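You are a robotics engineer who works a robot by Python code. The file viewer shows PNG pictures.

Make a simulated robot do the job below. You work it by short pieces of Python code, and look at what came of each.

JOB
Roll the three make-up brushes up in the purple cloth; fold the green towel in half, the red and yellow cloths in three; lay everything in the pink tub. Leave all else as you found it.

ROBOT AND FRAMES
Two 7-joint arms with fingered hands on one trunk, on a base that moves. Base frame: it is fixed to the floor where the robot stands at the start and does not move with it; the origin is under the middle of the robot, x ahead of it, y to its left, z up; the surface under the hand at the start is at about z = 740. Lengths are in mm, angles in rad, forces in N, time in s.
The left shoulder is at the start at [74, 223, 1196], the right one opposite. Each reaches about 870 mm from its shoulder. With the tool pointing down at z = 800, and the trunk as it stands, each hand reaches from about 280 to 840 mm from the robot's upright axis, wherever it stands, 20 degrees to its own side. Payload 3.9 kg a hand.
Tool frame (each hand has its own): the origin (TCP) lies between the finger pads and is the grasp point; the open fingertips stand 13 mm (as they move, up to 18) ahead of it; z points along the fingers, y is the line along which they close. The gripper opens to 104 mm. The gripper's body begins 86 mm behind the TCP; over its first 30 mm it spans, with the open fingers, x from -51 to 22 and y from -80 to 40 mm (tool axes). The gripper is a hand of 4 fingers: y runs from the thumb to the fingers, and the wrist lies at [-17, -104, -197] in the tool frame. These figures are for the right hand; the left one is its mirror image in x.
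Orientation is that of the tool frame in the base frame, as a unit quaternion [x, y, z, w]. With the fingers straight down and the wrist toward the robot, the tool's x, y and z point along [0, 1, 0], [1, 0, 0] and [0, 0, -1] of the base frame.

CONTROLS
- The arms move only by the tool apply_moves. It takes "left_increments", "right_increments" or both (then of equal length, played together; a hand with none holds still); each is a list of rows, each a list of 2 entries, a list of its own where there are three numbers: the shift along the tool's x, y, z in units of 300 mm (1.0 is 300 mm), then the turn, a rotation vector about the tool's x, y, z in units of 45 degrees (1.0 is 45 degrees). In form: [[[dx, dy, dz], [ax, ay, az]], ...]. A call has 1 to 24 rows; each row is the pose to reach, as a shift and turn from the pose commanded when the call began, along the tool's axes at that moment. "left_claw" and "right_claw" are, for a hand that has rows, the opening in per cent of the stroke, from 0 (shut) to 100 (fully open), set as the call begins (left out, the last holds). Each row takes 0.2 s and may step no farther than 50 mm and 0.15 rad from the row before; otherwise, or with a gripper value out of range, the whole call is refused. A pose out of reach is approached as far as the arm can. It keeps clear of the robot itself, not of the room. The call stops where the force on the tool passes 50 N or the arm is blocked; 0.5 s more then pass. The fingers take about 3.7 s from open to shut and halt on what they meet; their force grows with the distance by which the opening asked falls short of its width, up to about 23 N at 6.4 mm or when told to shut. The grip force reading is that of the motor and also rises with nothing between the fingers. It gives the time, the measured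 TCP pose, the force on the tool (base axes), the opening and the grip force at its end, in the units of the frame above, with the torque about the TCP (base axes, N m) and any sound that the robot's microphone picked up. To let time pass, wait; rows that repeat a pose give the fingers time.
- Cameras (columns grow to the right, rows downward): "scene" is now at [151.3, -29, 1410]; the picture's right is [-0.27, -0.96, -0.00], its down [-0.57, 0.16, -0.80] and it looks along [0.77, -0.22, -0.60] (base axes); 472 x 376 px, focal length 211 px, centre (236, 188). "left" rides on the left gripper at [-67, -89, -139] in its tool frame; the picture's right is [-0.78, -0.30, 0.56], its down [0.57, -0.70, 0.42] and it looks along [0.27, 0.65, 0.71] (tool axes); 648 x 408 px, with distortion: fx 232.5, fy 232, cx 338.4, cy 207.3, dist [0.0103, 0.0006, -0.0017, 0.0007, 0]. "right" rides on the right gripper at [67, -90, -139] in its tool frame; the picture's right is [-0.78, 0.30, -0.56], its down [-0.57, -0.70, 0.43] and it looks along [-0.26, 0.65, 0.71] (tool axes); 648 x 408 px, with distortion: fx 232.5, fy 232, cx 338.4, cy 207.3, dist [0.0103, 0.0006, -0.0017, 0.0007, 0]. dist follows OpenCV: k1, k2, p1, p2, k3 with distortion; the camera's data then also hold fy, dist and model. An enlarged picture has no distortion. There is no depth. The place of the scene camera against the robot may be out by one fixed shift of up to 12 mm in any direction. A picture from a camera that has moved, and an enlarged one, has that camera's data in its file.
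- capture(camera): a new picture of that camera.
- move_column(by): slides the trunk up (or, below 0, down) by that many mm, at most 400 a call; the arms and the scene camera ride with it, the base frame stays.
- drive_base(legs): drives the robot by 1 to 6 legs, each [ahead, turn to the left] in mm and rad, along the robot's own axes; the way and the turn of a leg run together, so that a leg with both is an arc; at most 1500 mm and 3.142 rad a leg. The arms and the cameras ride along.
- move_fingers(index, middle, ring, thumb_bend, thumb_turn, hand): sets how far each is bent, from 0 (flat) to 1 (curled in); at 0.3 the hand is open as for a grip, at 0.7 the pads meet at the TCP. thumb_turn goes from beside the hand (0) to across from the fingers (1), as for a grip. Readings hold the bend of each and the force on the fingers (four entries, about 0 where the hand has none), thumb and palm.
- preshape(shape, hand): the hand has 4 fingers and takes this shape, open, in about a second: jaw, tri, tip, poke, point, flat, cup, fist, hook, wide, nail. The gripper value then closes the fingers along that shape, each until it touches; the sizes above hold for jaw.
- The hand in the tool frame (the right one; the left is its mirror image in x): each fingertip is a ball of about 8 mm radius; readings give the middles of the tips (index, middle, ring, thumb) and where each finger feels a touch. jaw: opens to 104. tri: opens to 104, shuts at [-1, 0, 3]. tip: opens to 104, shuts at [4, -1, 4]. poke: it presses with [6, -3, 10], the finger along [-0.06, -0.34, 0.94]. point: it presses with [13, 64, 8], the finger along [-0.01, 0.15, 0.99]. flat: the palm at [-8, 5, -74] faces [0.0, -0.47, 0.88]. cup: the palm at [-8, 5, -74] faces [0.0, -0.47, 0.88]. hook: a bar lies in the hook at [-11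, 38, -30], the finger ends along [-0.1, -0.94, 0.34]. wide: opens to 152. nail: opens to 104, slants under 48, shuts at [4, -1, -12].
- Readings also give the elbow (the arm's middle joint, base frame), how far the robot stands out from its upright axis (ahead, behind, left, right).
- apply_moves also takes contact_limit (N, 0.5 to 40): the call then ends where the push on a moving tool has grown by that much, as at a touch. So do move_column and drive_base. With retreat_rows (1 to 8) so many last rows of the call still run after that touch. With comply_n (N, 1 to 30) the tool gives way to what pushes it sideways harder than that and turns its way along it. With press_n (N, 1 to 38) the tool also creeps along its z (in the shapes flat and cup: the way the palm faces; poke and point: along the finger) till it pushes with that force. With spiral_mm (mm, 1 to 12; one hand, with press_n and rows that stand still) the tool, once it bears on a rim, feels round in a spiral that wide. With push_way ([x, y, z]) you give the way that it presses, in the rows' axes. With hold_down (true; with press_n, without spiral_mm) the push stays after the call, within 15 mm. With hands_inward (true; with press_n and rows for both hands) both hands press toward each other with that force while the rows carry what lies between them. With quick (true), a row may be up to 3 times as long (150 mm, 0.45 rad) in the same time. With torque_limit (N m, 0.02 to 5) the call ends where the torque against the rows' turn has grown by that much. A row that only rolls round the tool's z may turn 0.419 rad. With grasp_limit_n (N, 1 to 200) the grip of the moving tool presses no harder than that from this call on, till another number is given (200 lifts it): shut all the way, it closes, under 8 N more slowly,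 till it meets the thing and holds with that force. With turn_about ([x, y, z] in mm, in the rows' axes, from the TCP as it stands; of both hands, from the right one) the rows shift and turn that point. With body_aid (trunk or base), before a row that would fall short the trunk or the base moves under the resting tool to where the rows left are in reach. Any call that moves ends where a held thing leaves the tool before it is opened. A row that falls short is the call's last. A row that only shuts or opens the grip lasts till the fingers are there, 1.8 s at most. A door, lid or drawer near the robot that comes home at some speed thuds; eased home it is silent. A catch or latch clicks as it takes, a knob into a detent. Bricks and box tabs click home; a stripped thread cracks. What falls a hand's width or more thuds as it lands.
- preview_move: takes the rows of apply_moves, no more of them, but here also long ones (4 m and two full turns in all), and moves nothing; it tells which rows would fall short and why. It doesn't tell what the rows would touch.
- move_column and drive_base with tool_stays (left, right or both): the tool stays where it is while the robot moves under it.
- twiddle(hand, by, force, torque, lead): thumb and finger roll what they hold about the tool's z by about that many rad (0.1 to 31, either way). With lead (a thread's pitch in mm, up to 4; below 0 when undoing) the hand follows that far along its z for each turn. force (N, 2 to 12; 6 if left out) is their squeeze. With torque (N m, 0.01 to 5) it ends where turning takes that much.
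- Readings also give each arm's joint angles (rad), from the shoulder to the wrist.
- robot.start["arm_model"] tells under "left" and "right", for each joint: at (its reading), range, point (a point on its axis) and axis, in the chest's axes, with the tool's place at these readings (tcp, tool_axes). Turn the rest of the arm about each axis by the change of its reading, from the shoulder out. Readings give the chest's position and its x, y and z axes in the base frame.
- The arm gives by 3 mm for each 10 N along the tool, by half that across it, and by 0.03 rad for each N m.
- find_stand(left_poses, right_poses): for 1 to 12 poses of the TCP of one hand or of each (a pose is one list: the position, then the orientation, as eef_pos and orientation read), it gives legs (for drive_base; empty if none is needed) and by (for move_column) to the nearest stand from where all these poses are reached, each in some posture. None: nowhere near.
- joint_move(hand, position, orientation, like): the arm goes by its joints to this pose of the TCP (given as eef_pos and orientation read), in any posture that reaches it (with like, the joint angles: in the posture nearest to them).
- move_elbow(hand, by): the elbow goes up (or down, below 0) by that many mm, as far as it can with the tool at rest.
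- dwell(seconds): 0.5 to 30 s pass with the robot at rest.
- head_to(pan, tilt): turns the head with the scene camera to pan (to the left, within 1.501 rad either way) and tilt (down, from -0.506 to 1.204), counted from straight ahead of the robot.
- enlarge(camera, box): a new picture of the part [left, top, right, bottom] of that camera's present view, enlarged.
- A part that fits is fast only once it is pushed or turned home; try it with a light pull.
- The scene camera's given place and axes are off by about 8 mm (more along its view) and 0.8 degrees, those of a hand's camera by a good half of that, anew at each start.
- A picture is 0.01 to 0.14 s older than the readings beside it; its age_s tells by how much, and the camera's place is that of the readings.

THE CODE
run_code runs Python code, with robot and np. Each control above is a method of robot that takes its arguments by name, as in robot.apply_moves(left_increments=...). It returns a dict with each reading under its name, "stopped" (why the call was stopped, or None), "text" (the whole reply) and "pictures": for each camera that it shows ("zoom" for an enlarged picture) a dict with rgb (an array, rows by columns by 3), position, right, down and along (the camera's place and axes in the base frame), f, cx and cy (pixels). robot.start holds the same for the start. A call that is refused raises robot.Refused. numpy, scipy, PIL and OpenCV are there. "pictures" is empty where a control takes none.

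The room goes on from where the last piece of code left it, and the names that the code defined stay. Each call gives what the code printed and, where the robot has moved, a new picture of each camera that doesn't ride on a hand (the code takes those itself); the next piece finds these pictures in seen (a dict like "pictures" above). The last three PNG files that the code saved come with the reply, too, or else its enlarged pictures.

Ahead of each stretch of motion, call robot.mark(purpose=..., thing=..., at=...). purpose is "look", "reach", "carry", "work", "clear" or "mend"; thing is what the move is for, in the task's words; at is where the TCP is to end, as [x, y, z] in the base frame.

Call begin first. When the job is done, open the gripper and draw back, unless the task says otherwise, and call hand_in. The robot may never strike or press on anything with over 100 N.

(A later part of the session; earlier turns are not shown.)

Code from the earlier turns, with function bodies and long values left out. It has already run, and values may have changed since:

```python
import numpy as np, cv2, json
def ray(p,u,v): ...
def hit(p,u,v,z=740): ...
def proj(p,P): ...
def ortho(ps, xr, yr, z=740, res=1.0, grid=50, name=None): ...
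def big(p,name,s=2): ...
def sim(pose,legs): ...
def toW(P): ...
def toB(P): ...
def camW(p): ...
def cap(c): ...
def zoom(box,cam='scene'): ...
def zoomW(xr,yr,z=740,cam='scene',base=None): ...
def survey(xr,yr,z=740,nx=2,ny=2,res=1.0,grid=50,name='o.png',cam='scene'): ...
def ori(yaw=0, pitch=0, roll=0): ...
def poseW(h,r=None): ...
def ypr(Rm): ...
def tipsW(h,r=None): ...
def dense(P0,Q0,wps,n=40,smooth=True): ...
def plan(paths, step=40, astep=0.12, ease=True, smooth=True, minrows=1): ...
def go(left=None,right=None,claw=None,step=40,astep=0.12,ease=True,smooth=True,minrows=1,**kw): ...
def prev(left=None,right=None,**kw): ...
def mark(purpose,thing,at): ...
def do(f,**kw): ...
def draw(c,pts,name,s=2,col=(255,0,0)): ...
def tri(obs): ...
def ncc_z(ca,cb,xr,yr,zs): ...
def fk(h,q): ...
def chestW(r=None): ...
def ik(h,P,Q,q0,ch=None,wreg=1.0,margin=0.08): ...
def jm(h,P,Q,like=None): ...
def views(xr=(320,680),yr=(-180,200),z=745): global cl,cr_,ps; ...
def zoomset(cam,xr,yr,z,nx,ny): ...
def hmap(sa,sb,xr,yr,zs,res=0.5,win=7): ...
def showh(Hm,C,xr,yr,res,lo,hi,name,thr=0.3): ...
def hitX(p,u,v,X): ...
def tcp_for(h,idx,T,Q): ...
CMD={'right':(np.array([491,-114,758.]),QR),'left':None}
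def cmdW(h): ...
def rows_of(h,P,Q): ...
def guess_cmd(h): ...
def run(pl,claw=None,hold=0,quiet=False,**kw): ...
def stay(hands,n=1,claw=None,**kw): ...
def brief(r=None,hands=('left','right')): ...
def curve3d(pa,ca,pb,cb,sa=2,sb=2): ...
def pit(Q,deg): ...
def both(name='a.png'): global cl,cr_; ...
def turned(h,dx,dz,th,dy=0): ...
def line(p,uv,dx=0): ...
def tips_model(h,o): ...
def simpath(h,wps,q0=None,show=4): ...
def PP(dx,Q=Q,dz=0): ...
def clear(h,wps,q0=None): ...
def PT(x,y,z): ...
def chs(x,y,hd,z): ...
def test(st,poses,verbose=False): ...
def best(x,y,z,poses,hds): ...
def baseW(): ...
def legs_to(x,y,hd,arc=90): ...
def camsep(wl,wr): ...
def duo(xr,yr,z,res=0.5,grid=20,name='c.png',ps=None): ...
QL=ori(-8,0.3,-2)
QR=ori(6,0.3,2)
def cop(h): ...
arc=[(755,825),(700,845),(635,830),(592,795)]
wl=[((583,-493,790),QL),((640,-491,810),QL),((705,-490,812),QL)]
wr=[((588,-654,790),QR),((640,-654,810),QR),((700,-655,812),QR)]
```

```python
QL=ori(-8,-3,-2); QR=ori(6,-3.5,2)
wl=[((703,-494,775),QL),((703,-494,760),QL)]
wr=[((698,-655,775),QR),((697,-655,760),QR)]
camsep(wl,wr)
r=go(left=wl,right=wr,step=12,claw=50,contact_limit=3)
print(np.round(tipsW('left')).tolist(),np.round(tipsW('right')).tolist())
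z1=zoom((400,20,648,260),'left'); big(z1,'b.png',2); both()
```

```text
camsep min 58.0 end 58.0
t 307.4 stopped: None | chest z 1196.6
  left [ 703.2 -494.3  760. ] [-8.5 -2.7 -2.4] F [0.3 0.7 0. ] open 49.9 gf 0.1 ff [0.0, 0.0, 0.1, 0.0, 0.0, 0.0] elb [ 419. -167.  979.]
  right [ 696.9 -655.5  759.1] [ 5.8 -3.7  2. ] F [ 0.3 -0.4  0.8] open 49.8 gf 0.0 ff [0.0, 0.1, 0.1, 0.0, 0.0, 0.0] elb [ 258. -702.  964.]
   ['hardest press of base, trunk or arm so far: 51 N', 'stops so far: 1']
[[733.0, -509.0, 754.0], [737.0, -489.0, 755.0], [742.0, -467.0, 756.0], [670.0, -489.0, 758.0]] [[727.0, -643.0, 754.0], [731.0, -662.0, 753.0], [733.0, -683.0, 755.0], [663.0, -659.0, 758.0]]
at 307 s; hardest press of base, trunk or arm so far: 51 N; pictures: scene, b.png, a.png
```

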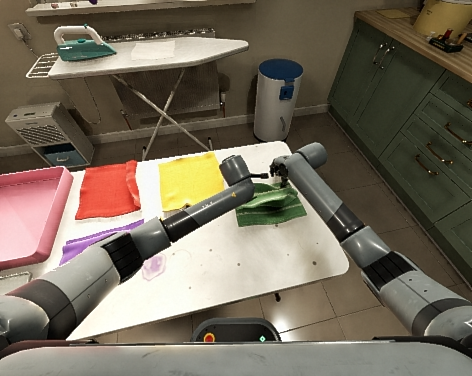

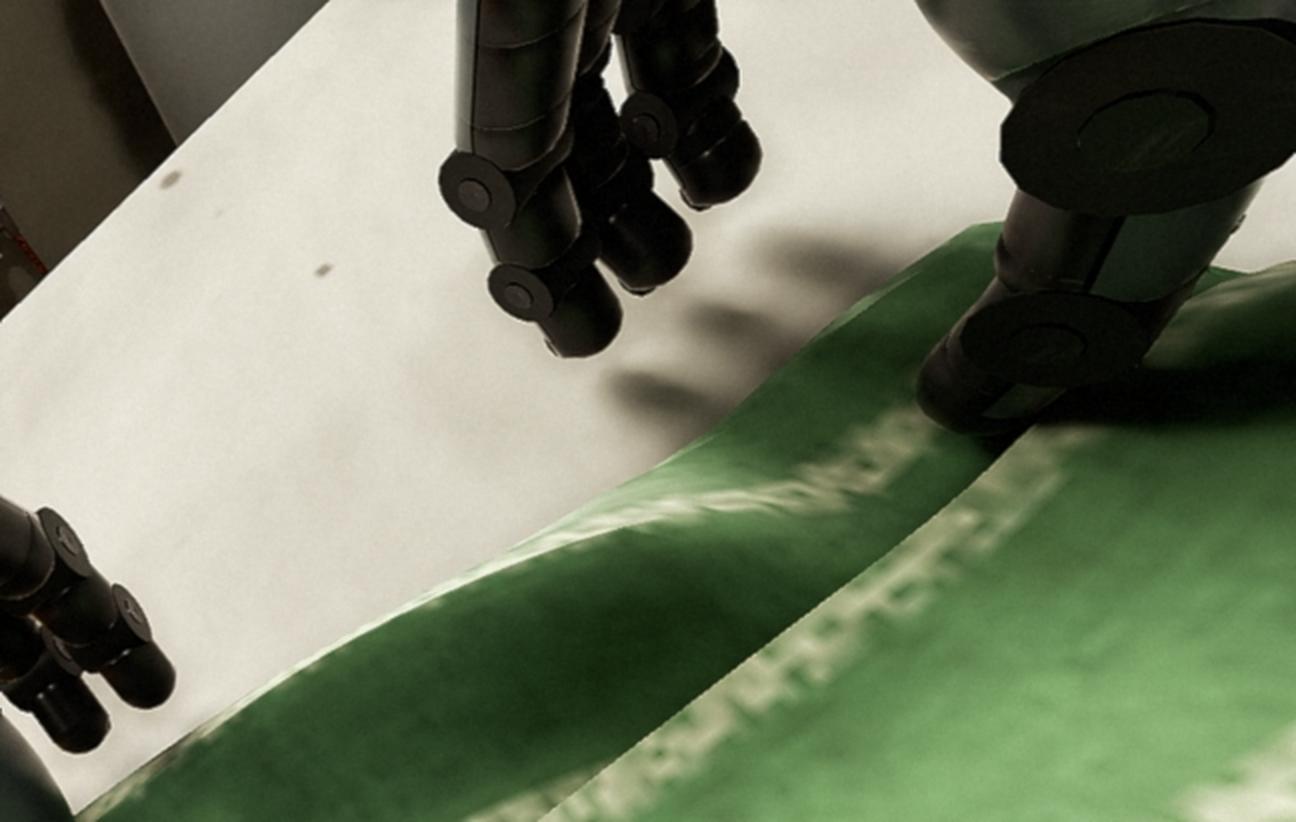

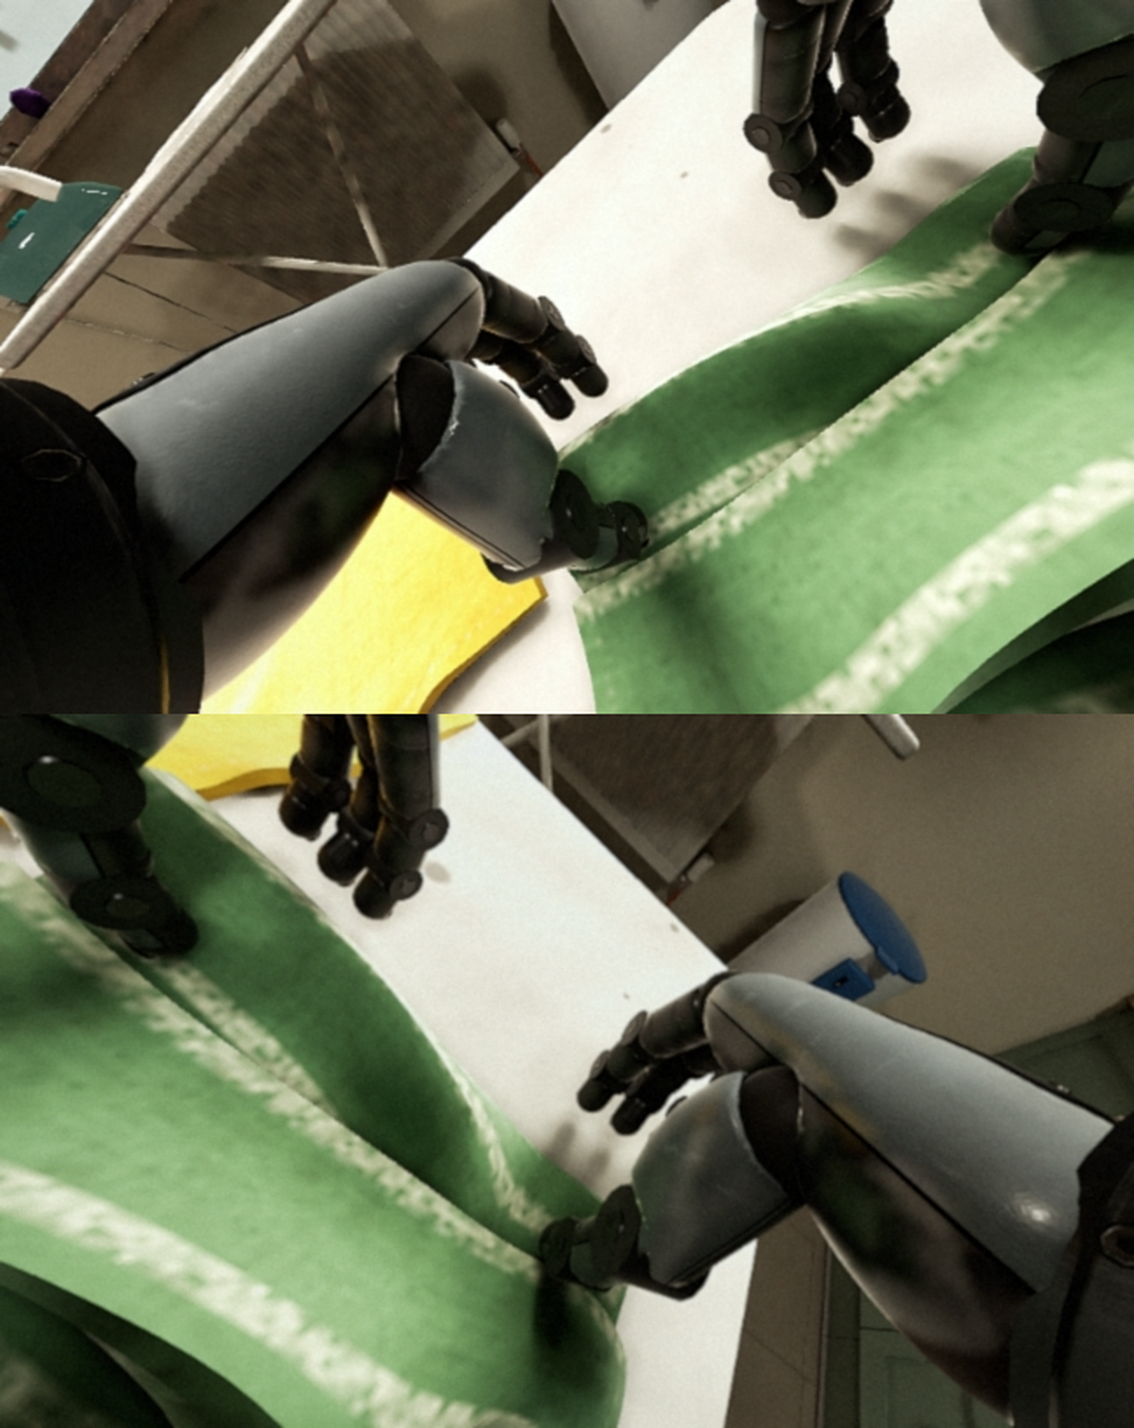

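```python
r=go(right=[((675,-657,757.5),QR)],left=[((702,-494,757),QL)],step=6,contact_limit=4)
print(np.round(tipsW('left')).tolist(),np.round(tipsW('right')).tolist())
z1=zoom((400,20,648,260),'left'); big(z1,'b.png',2); both()
```

```text
t 308.9 stopped: None | chest z 1196.6
  left [ 702.1 -493.5  757.7] [-8.  -3.3 -1.8] F [0.8 0.5 0.8] open 50.0 gf 0.0 ff [0.0, 0.0, 0.0, 0.0, 0.1, 0.0] elb [ 419. -169.  979.]
  right [ 674.7 -657.2  758.1] [ 6.2 -3.2  1.9] F [ 0.6 -0.2  1.5] open 49.8 gf 0.1 ff [0.0, 0.1, 0.0, 0.0, 0.0, 0.0] elb [ 235. -708.  956.]
   ['hardest press of base, trunk or arm so far: 51 N', 'stops so far: 1']
[[732.0, -508.0, 752.0], [736.0, -487.0, 752.0], [740.0, -466.0, 753.0], [668.0, -488.0, 757.0]] [[705.0, -644.0, 753.0], [709.0, -664.0, 752.0], [711.0, -685.0, 754.0], [641.0, -661.0, 756.0]]
at 309 s; hardest press of base, trunk or arm so far: 51 N; pictures: scene, b.png, a.png
```

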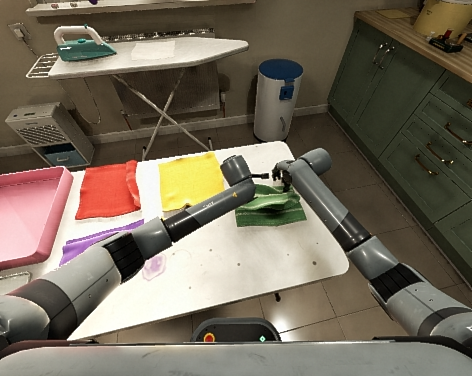

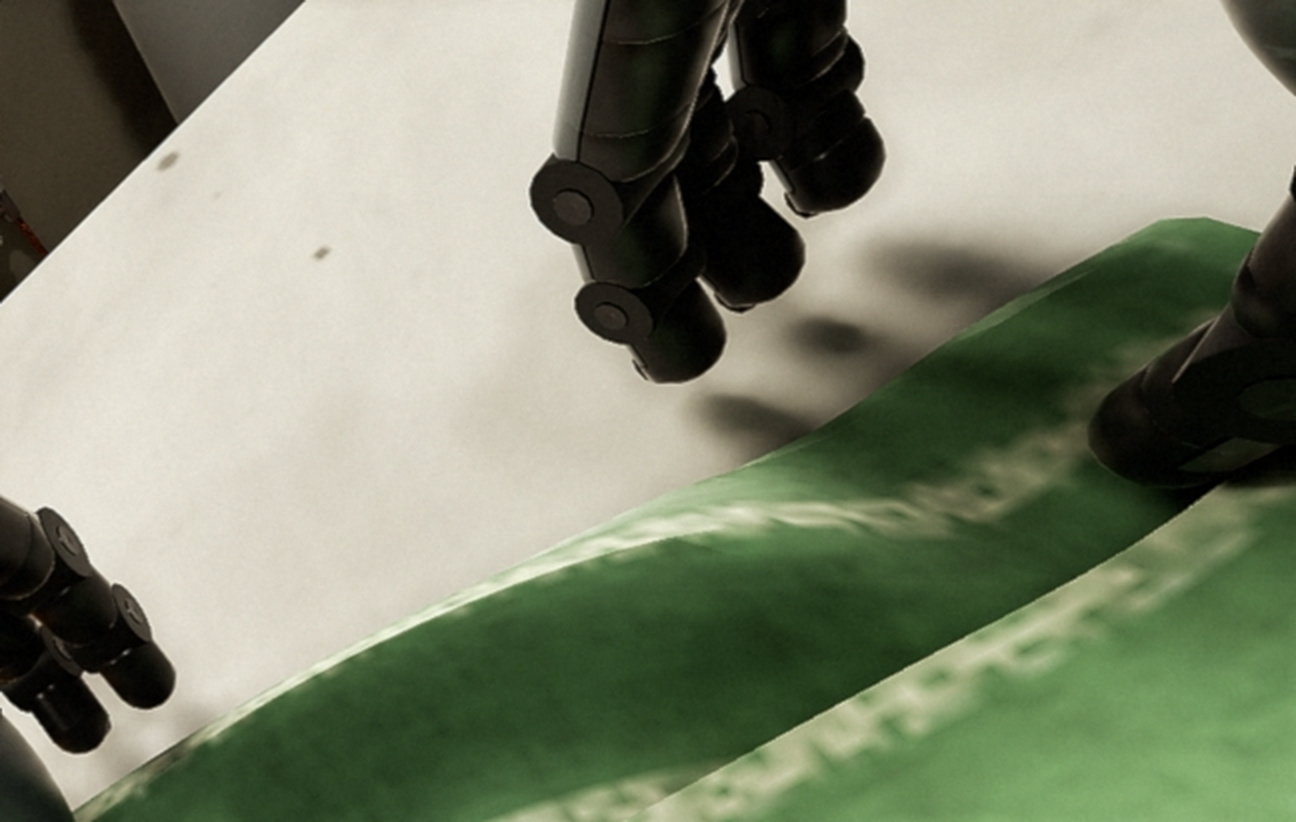

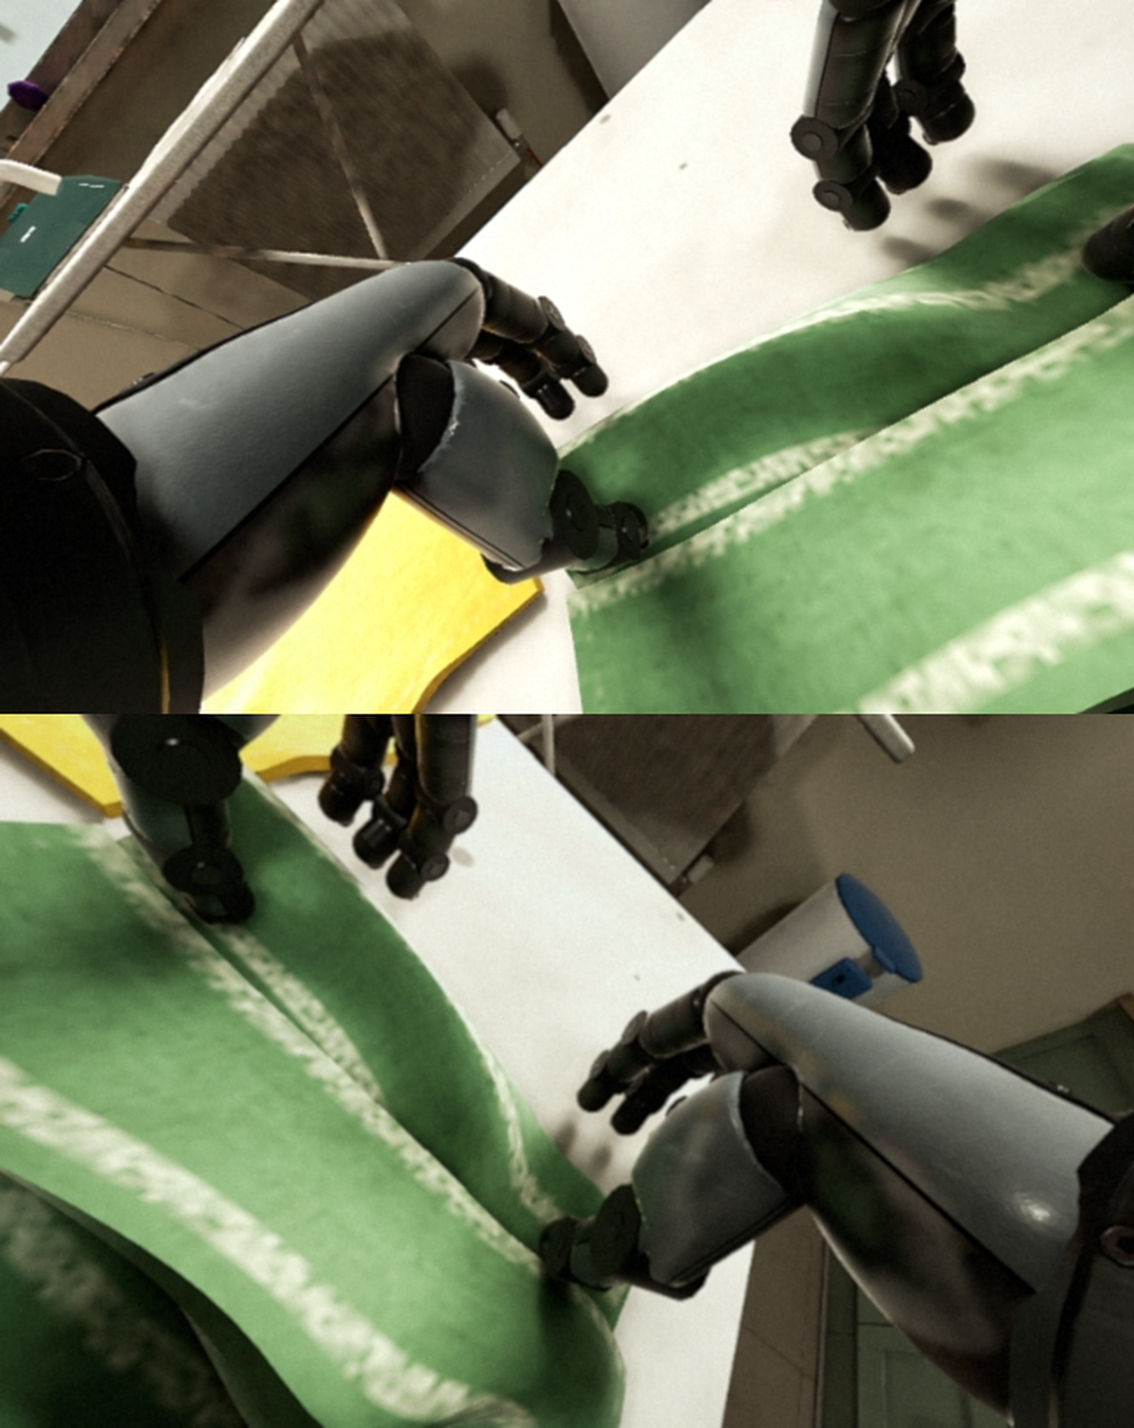

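```python
r=go(right=[((674,-657,762),QR),((655,-659,762),QR)],left=[((702,-494,756),QL),((702,-494,755.5),QL)],step=5,contact_limit=6)
print(np.round(tipsW('left')).tolist(),np.round(tipsW('right')).tolist())
duo((560,760),(-740,-420),750,res=0.4); both()
```

```text
t 310.4 stopped: None | chest z 1196.6
  left [ 702.1 -494.3  756.1] [-8.  -2.9 -1.9] F [0.9 1.1 3.3] open 50.2 gf 0.1 ff [0.1, 0.0, 0.0, 0.1, 0.1, 0.1] elb [ 421. -167.  981.]
  right [ 654.9 -658.3  761.9] [ 6.2 -3.7  2. ] F [ 0.6 -0.6  0.6] open 50.3 gf 0.2 ff [0.1, 0.0, 0.0, 0.1, 0.0, 0.0] elb [ 217. -713.  952.]
   ['hardest press of base, trunk or arm so far: 51 N', 'stops so far: 1']
[[732.0, -509.0, 750.0], [736.0, -488.0, 751.0], [740.0, -467.0, 752.0], [668.0, -489.0, 755.0]] [[685.0, -645.0, 757.0], [689.0, -665.0, 756.0], [692.0, -686.0, 757.0], [621.0, -662.0, 760.0]]
at 310 s; hardest press of base, trunk or arm so far: 51 N; pictures: scene, c.png, a.png
```

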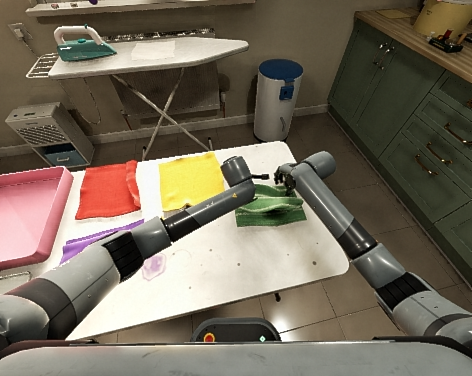

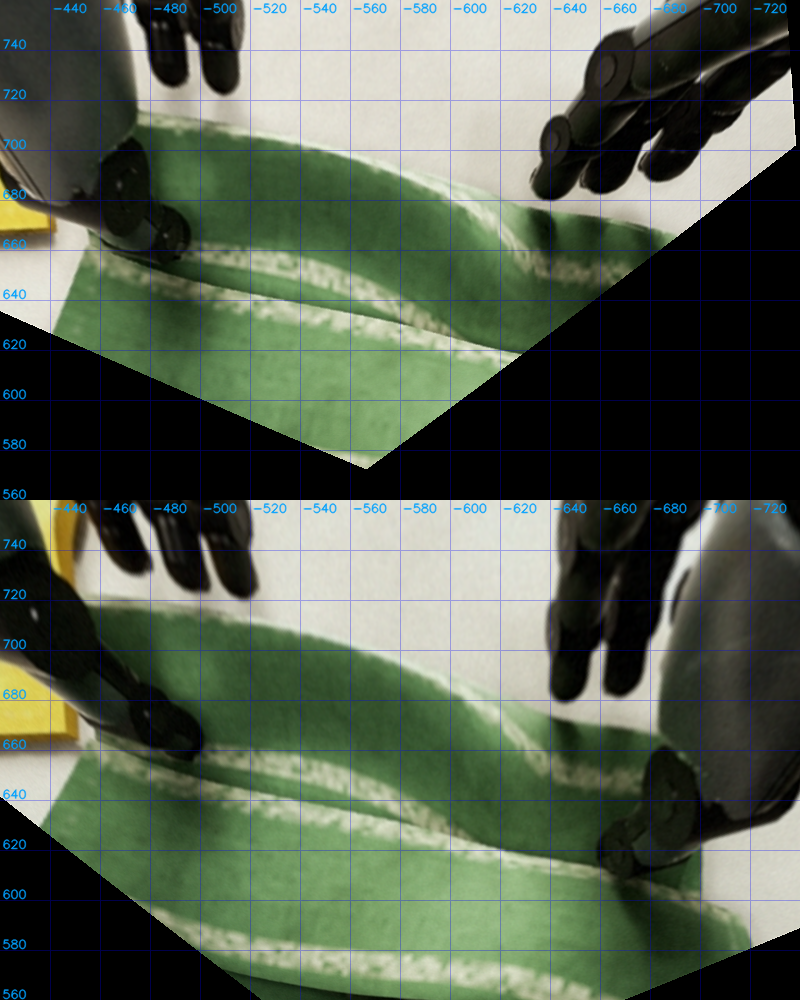

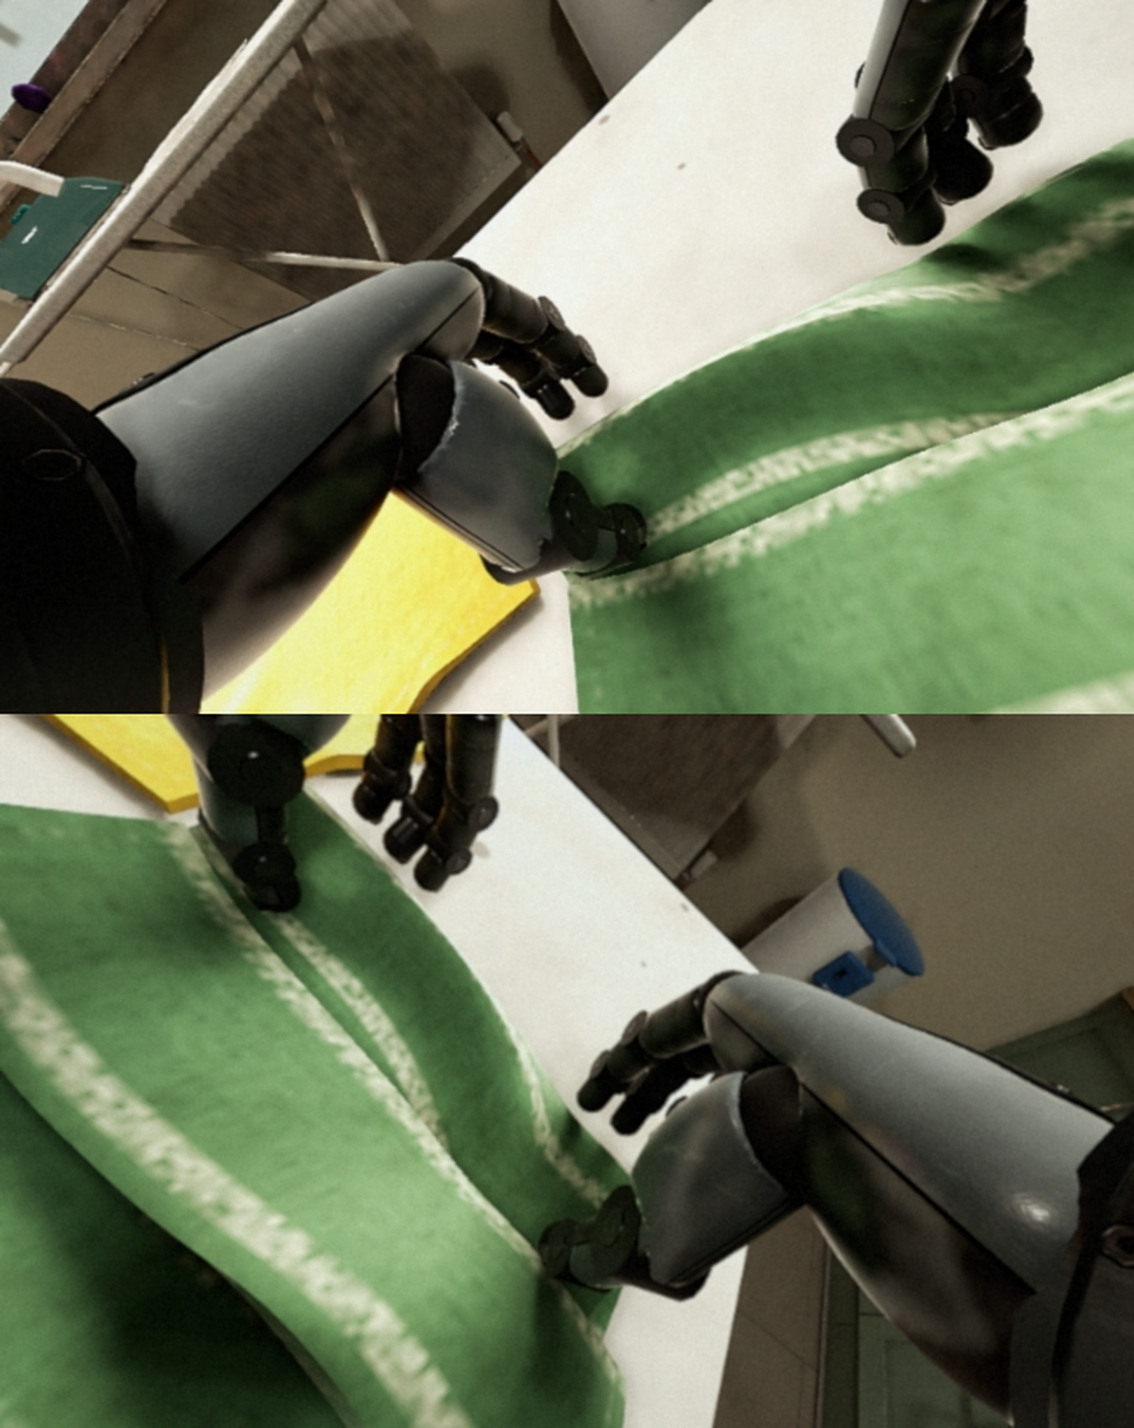

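```python
r=go(right=[((654,-658,757),QR)],step=4,contact_limit=4)
r=stay(('left','right'),3,press_n=5)
r=stay(('left','right'),10,claw=0,press_n=4,grasp_limit_n=18)
both()
```

```text
t 311.3 stopped: None | chest z 1196.6
  right [ 654.4 -658.1  757.7] [ 5.9 -3.5  2. ] F [ 0.6 -0.7  1.4] open 50.3 gf 0.0 ff [0.0, 0.1, 0.1, 0.0, 0.0, 0.1] elb [ 216. -712.  951.]
   ['hardest press of base, trunk or arm so far: 51 N', 'stops so far: 1']
t 312.1 stopped: None | chest z 1196.7
  left [ 702.2 -493.8  755.8] [-8.  -2.9 -1.9] F [0.7 1.6 3.5] open 50.3 gf 0.1 ff [0.0, 0.1, 0.0, 0.0, 0.0, 0.1] elb [ 421. -167.  981.]
  right [ 654.1 -658.6  756. ] [ 5.9 -3.5  2. ] F [ 0.8 -1.   3.5] open 50.2 gf 0.0 ff [0.0, 0.0, 0.1, 0.0, 0.1, 0.1] elb [ 216. -712.  951.]
   ['hardest press of base, trunk or arm so far: 51 N', 'stops so far: 1']
t 316.5 stopped: None | chest z 1196.6
  left [ 701.7 -495.   757.4] [-8.  -2.7 -1.8] F [ 1.7 -0.2  3.9] open 0.0 gf 18.8 ff [0.1, 0.1, 0.1, 0.0, 0.0, 0.0] elb [ 421. -167.  981.]
  right [ 654.8 -657.9  757.3] [ 6.  -3.3  1.9] F [0.4 0.  4.2] open 0.0 gf 18.1 ff [0.0, 0.0, 0.1, 0.0, 0.1, 0.1] elb [ 216. -712.  951.]
   ['hardest press of base, trunk or arm so far: 51 N', 'stops so far: 1']
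at 317 s; hardest press of base, trunk or arm so far: 51 N; pictures: scene, a.png
```

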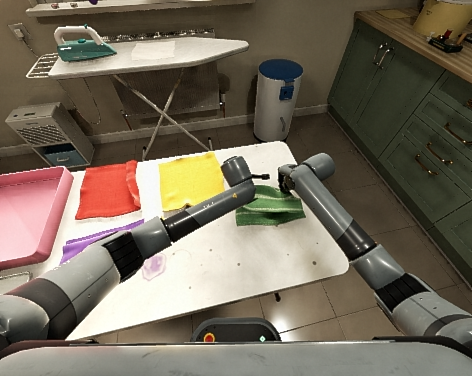

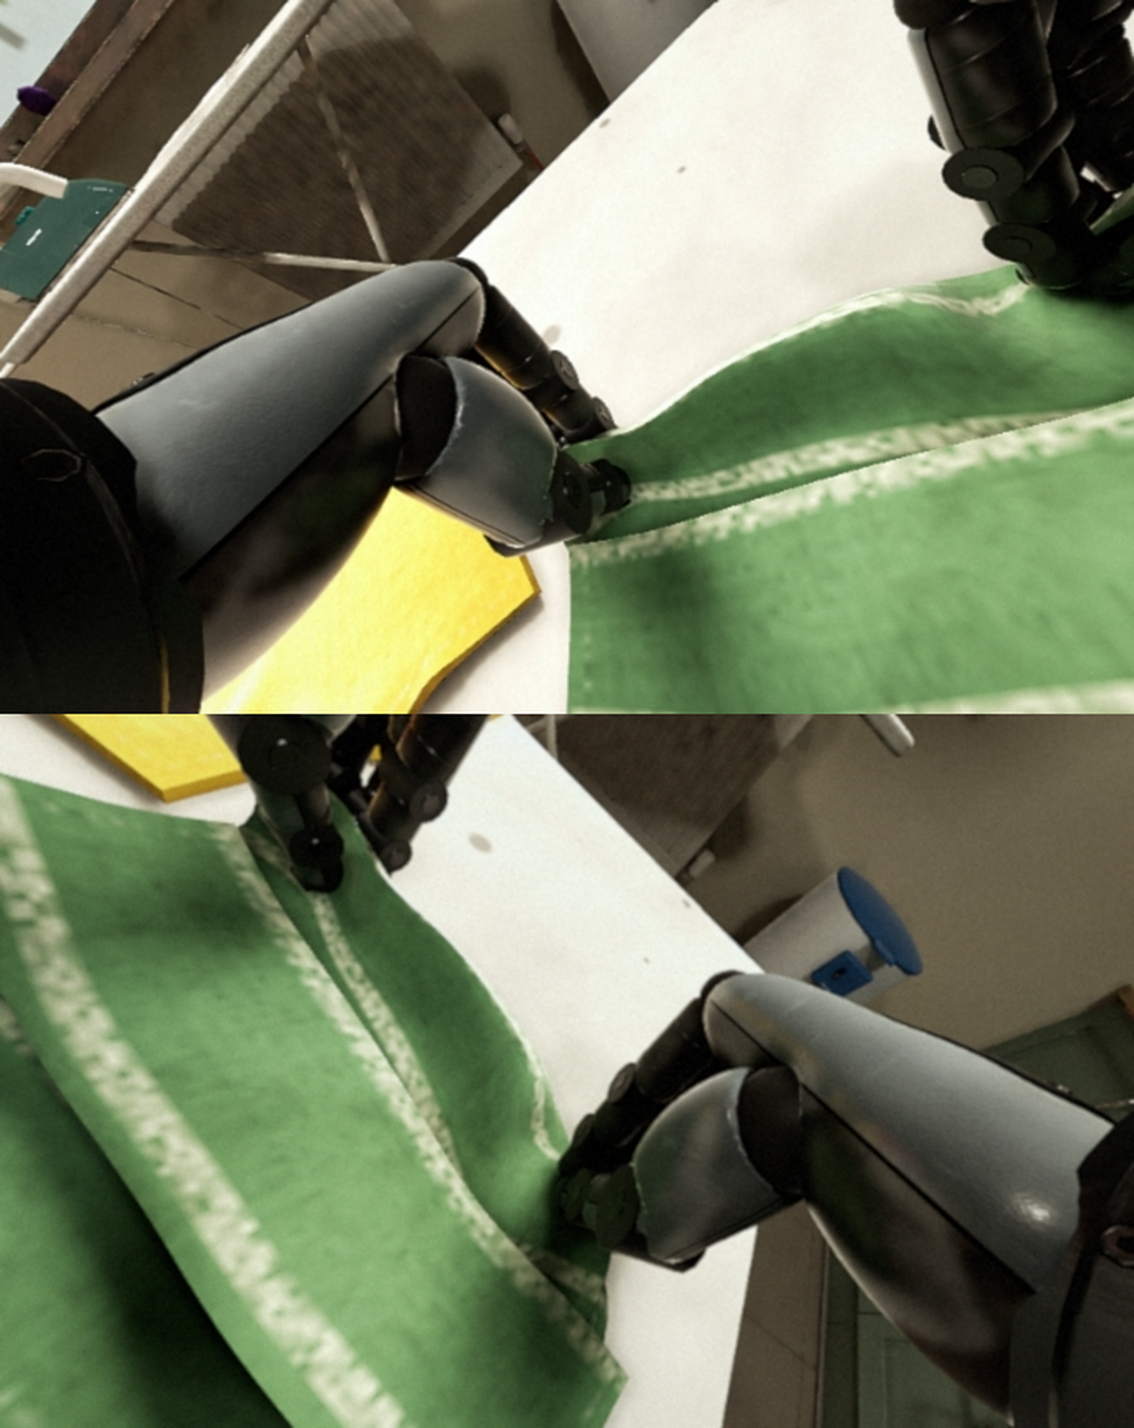

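```python
r=go(left=[((698,-494,785),QL)],right=[((657,-655,785),QR)],step=10)
z1=zoom((440,20,648,220),'left'); big(z1,'b.png',2); both()
```

```text
t 317.7 stopped: None | chest z 1196.7
  left [ 698.2 -492.5  783.4] [-7.8 -3.2 -2.1] F [ 0.3  0.1 -0.1] open 0.0 gf 17.5 ff [0.0, 0.0, 0.0, 0.1, 0.1, 0.0] elb [ 423. -161.  982.]
  right [ 656.5 -655.9  784.8] [ 6.  -3.5  2. ] F [0.2 0.5 0.5] open 0.0 gf 17.5 ff [0.1, 0.0, 0.0, 0.1, 0.0, 0.1] elb [ 219. -716.  954.]
   ['hardest press of base, trunk or arm so far: 51 N', 'stops so far: 1']
at 318 s; hardest press of base, trunk or arm so far: 51 N; pictures: scene, b.png, a.png
```

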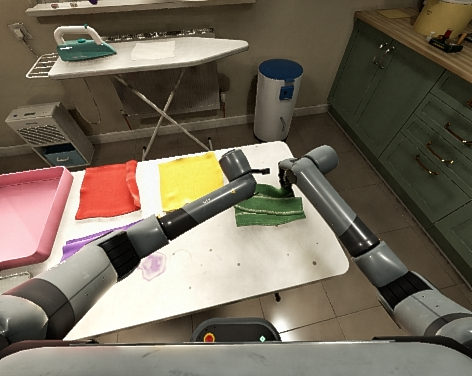

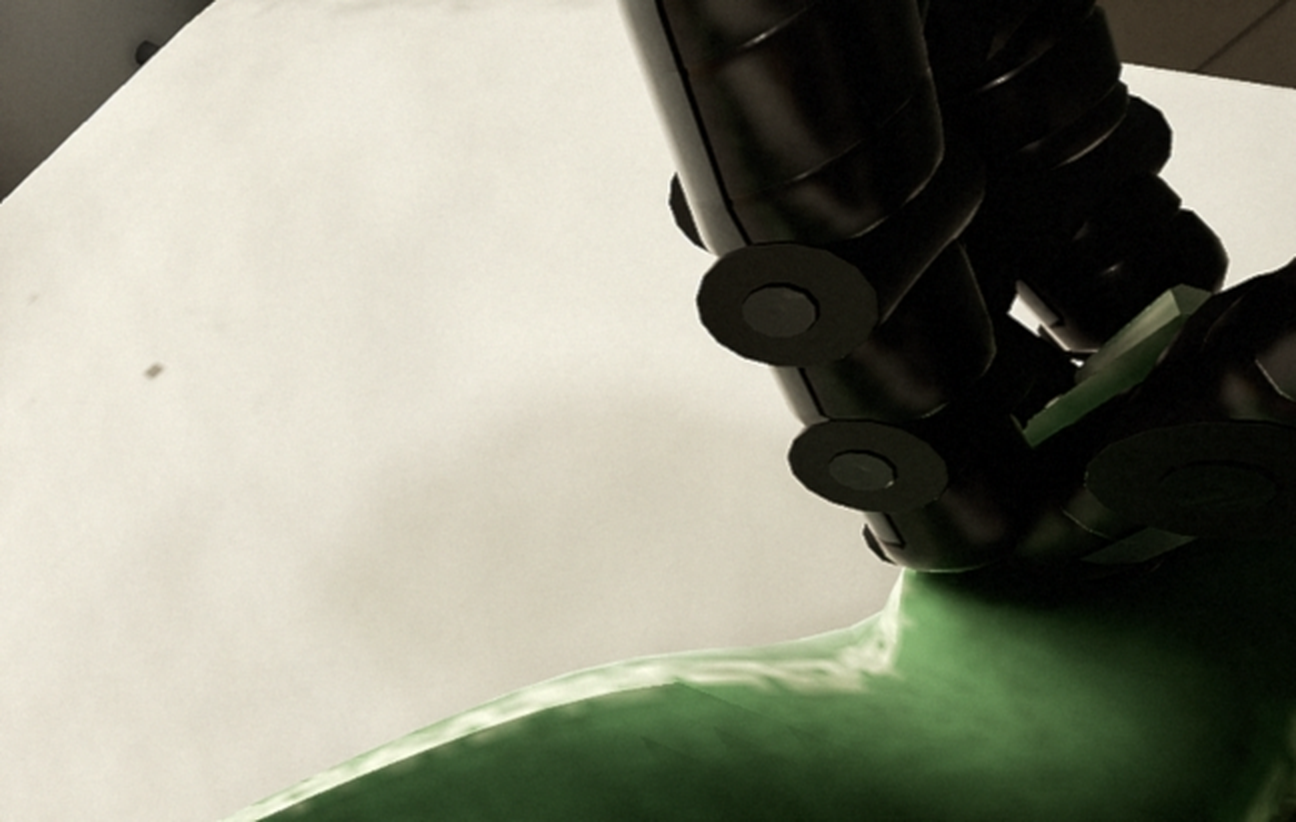

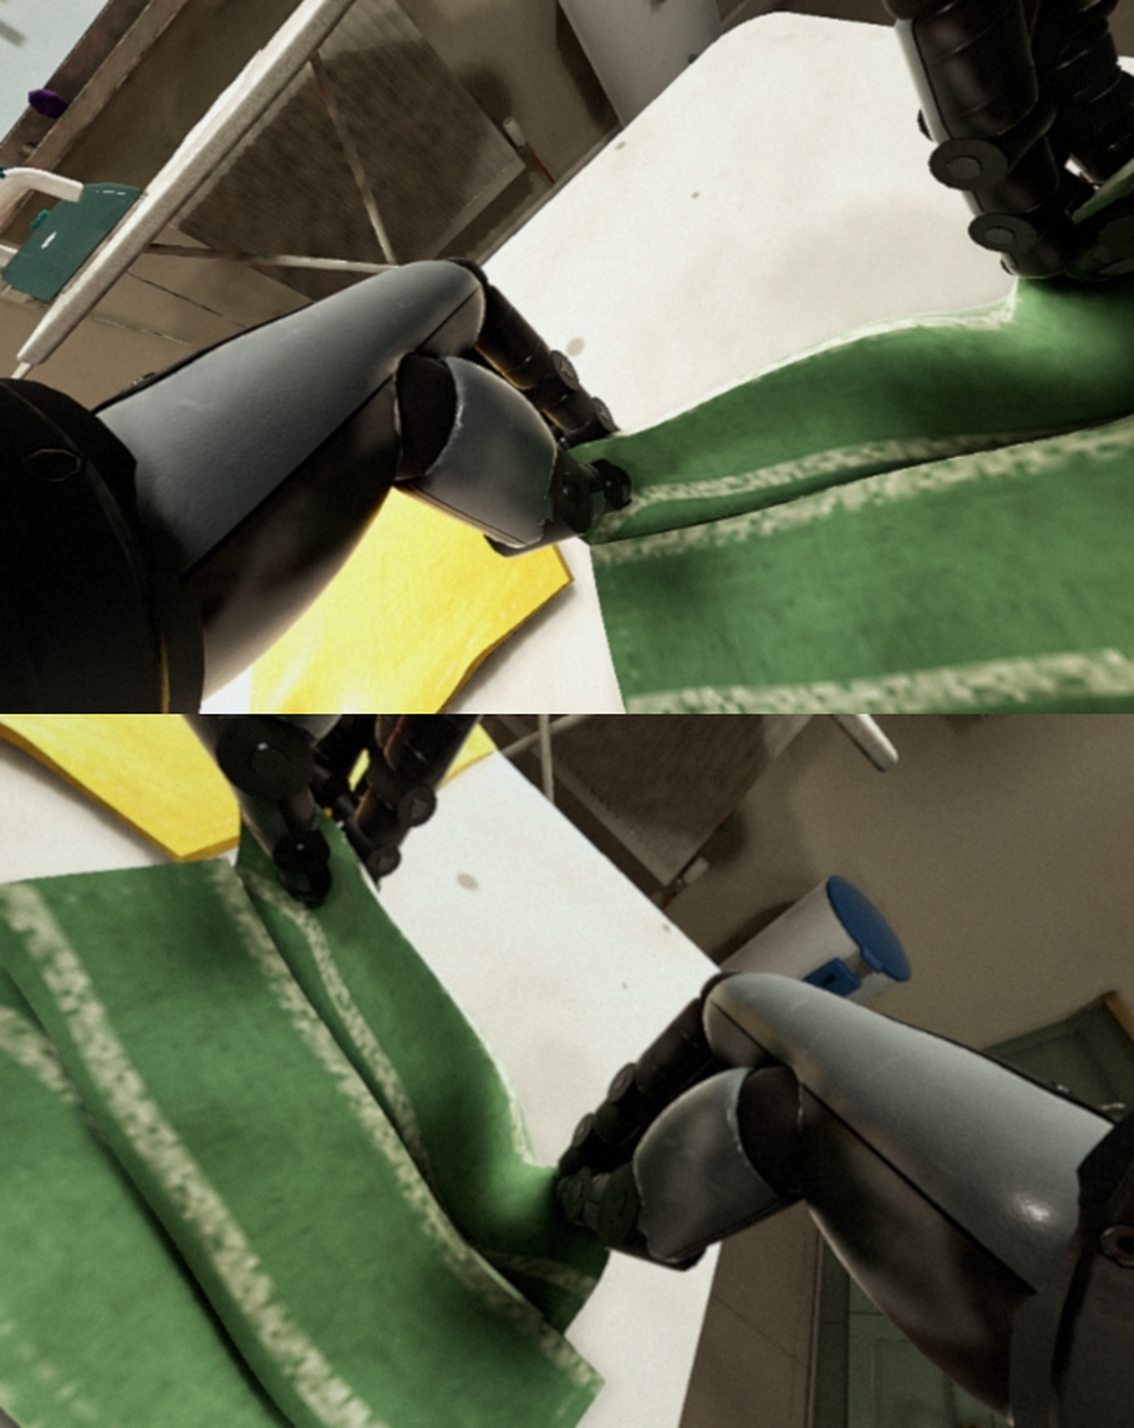

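```python
QL=ori(-8,-5,-2); QR=ori(6,-5,2)
cl=[(665,-488,850),(590,-455,925),(520,-410,975)]
wl=[(np.array(c,float),QL) for c in cl]
wr=[(np.array(c,float)+[dx,-np.sqrt(167**2-dx**2),0],QR) for c,dx in zip(cl,(-25,-8,0))]
clear('left',wl); clear('right',wr); camsep(wl,wr); prev(left=wl,right=wr)
mark('mend','green towel',(520,-493,975))
r=go(left=wl,right=wr,step=25)
both(); z=zoom((190,130,340,290),'scene'); big(z,'b.png',2)
```

```text
left lowest wrist [ 604. -456. 1002.] last wrist [ 440. -377. 1178.] max err 3.9 q [ 0.72  0.67 -0.99  2.43  0.48 -1.93  1.51] elb [ 453.  -57. 1036.]
right lowest wrist [ 566. -689. 1006.] last wrist [ 436. -610. 1179.] max err 0.0 q [ 0.23  0.47 -0.37  2.43  0.46 -1.83  0.48] elb [ 196. -718.  948.]
camsep min 63.0 end 63.0
every row is in reach
left fingertips at the last pose, as now bent (base frame): [[732.0, -225.0, 973.0], [749.0, -231.0, 971.0], [766.0, -235.0, 973.0], [743.0, -210.0, 974.0]]
right fingertips at the last pose, as now bent (base frame): [[580.0, -204.0, 975.0], [563.0, -208.0, 971.0], [545.0, -207.0, 974.0], [574.0, -194.0, 974.0]]
t 320.8 stopped: None | chest z 1197.6
  left [ 519.8 -410.9  975.7] [-8.  -4.9 -2.1] F [ 0.4  0.5 -0.5] open 0.0 gf 17.7 ff [0.1, 0.0, 0.1, 0.0, 0.0, 0.1] elb [425. -77. 997.]
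  right [ 520.5 -576.6  975.1] [ 5.8 -5.1  2.1] F [0.8 0.1 0.2] open 0.0 gf 18.3 ff [0.0, 0.1, 0.0, 0.1, 0.0, 0.1] elb [ 196. -728.  955.]
   ['hardest press of base, trunk or arm so far: 51 N', 'stops so far: 1']
at 322 s; hardest press of base, trunk or arm so far: 51 N; pictures: scene, a.png, b.png
```

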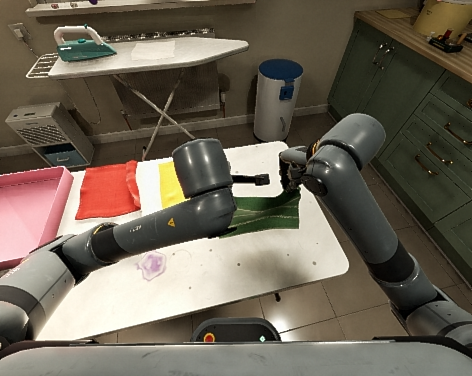

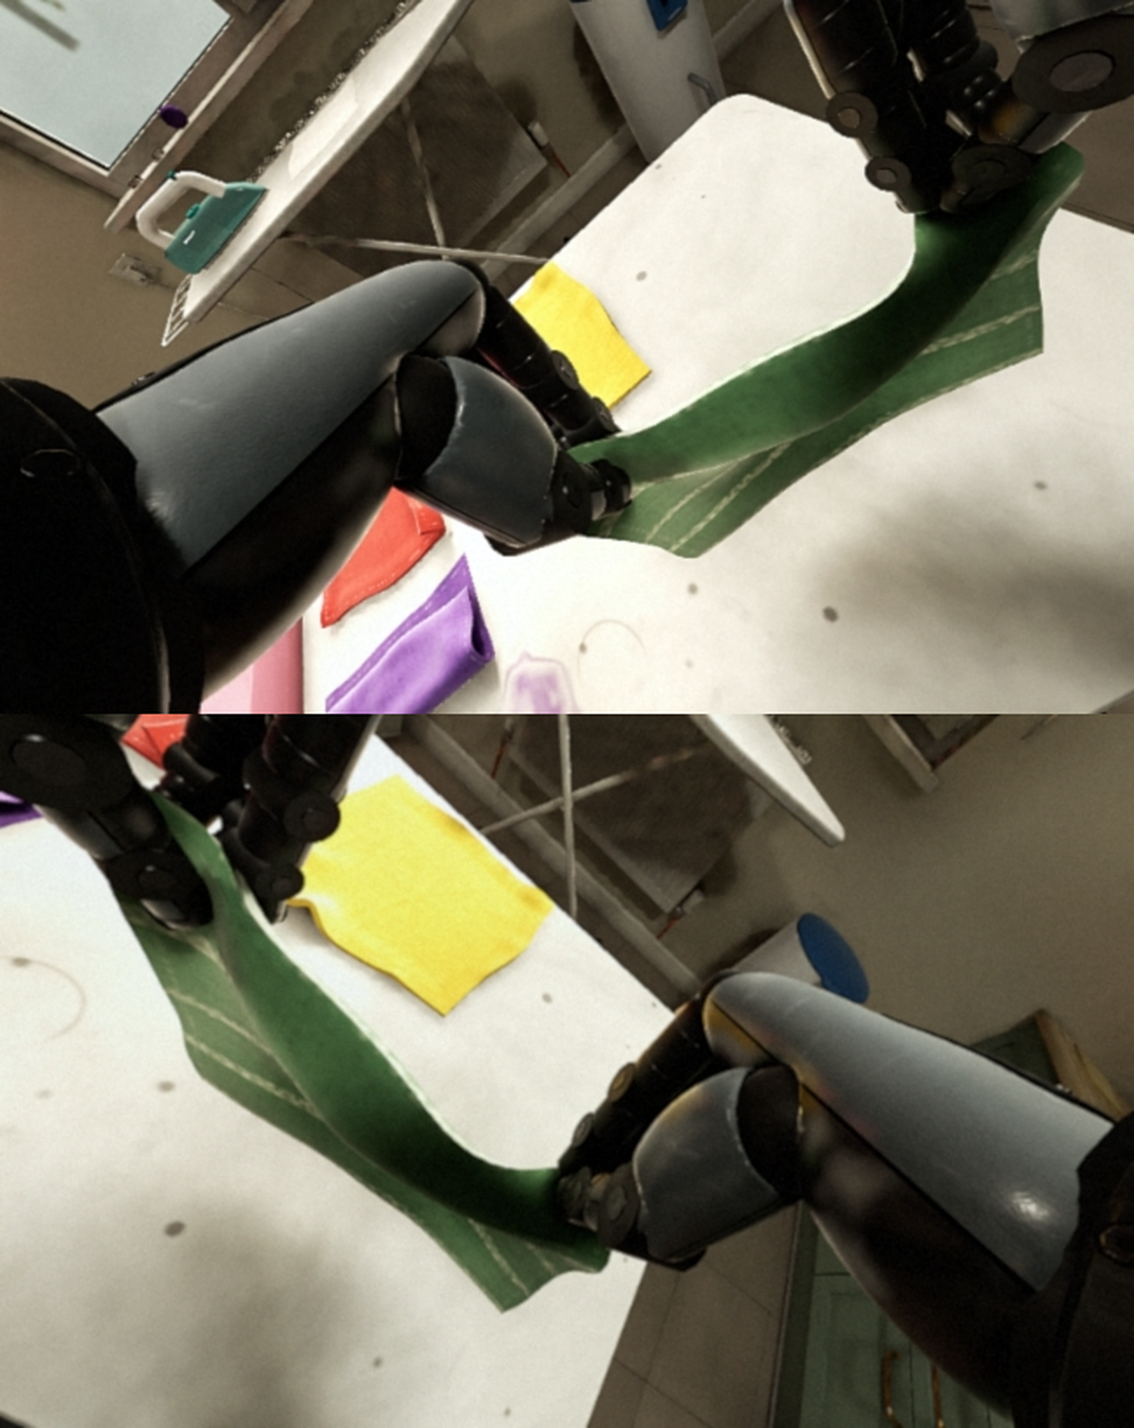

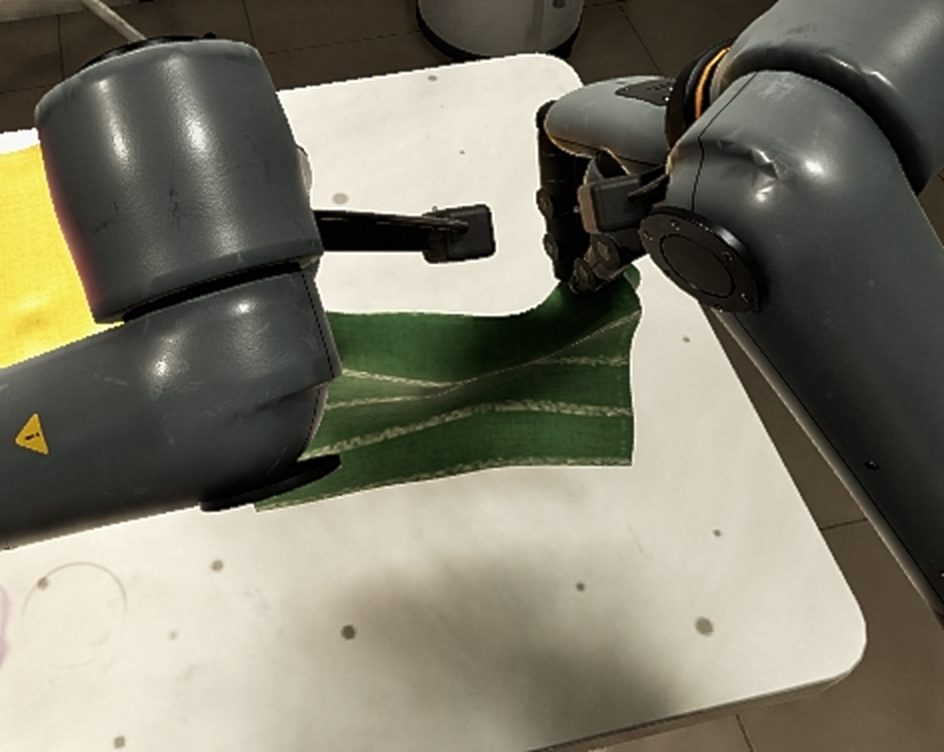

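```python
def pair(cs,sep=167,yl=-8,yr=6):
    wl=[(np.array([x,y+sep/2,z]),ori(yl,p,-2)) for x,y,z,p in cs]
    wr=[(np.array([x,y-sep/2,z]),ori(yr,p,2)) for x,y,z,p in cs]
    return wl,wr
wl,wr=pair([(462,-497,968,-16),(452,-497,950,-17),(480,-497,910,-12),(545,-497,840,-2),(600,-497,785,10),(622,-497,765,15)])
clear('left',wl); clear('right',wr); camsep(wl,wr); prev(left=wl,right=wr)
```

```text
left lowest wrist [ 475. -370.  927.] last wrist [ 475. -370.  927.] max err 20.0 q [ 0.6   0.7  -1.41  1.82 -0.25 -1.24  1.77] elb [ 418.  -38. 1009.]
right lowest wrist [ 473. -619.  927.] last wrist [ 473. -619.  927.] max err 23.5 q [-0.03  0.31 -0.49  1.82  0.05 -0.76  0.31] elb [ 128. -659.  917.]
camsep min 57.0 end 72.0
every row is in reach
left fingertips at the last pose, as now bent (base frame): [[718.0, -326.0, 762.0], [734.0, -333.0, 761.0], [752.0, -336.0, 763.0], [728.0, -312.0, 757.0]]
right fingertips at the last pose, as now bent (base frame): [[564.0, -304.0, 763.0], [547.0, -309.0, 761.0], [529.0, -307.0, 764.0], [558.0, -296.0, 760.0]]
at 323 s; hardest press of base, trunk or arm so far: 51 N; pictures: scene
```

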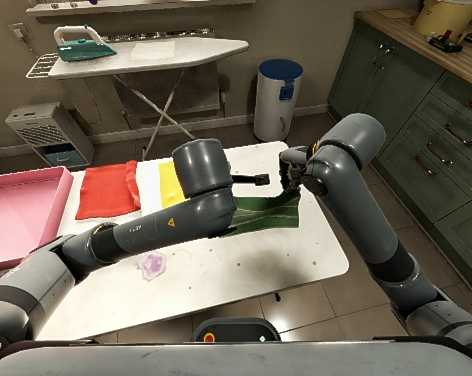

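```python
wl,wr=pair([(470,-497,968,-10),(463,-497,948,-11),(488,-497,908,-14),(548,-497,845,-18),(605,-497,795,-22),(630,-497,770,-22)])
clear('left',wl); clear('right',wr); camsep(wl,wr)
mark('work','green towel',(630,-497,770))
r=go(left=wl,right=wr,step=22)
duo((420,700),(-660,-340),748,res=0.55); both()
```

```text
left lowest wrist [ 610. -386.  991.] last wrist [ 610. -386.  991.] max err 24.8 q [ 0.66  0.56 -1.04  1.68  0.62 -1.4   1.19] elb [ 439.  -81. 1010.]
right lowest wrist [ 609. -607.  991.] last wrist [ 609. -607.  991.] max err 27.7 q [ 0.42  0.21 -0.43  1.5   0.35 -1.51  0.23] elb [ 265. -649.  948.]
camsep min 53.0 end 53.0
t 325.0 stopped: None | chest z 1196.8
  left [ 470.4 -414.5  965.5] [ -8.  -10.3  -1.7] F [ 0.7  0.2 -0.5] open 0.0 gf 18.0 ff [0.1, 0.0, 0.1, 0.1, 0.0, 0.1] elb [ 453.  -67. 1032.]
  right [ 472.6 -579.6  966.6] [ 6.2 -9.8  2. ] F [ 0.2 -0.3  0.6] open 0.0 gf 18.1 ff [0.0, 0.0, 0.0, 0.1, 0.0, 0.0] elb [ 174. -665.  922.]
   ['right hand out of reach, approached as far as the arm can: row 3 (row 3: joint 4, 6 at its end (1 is at the shoulder); short by 3.0 mm and 0.0 rad)', 'hardest press of base, trunk or arm so far: 51 N', 'stops so far: 1']
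at 326 s; hardest press of base, trunk or arm so far: 51 N; pictures: scene, c.png, a.png
```

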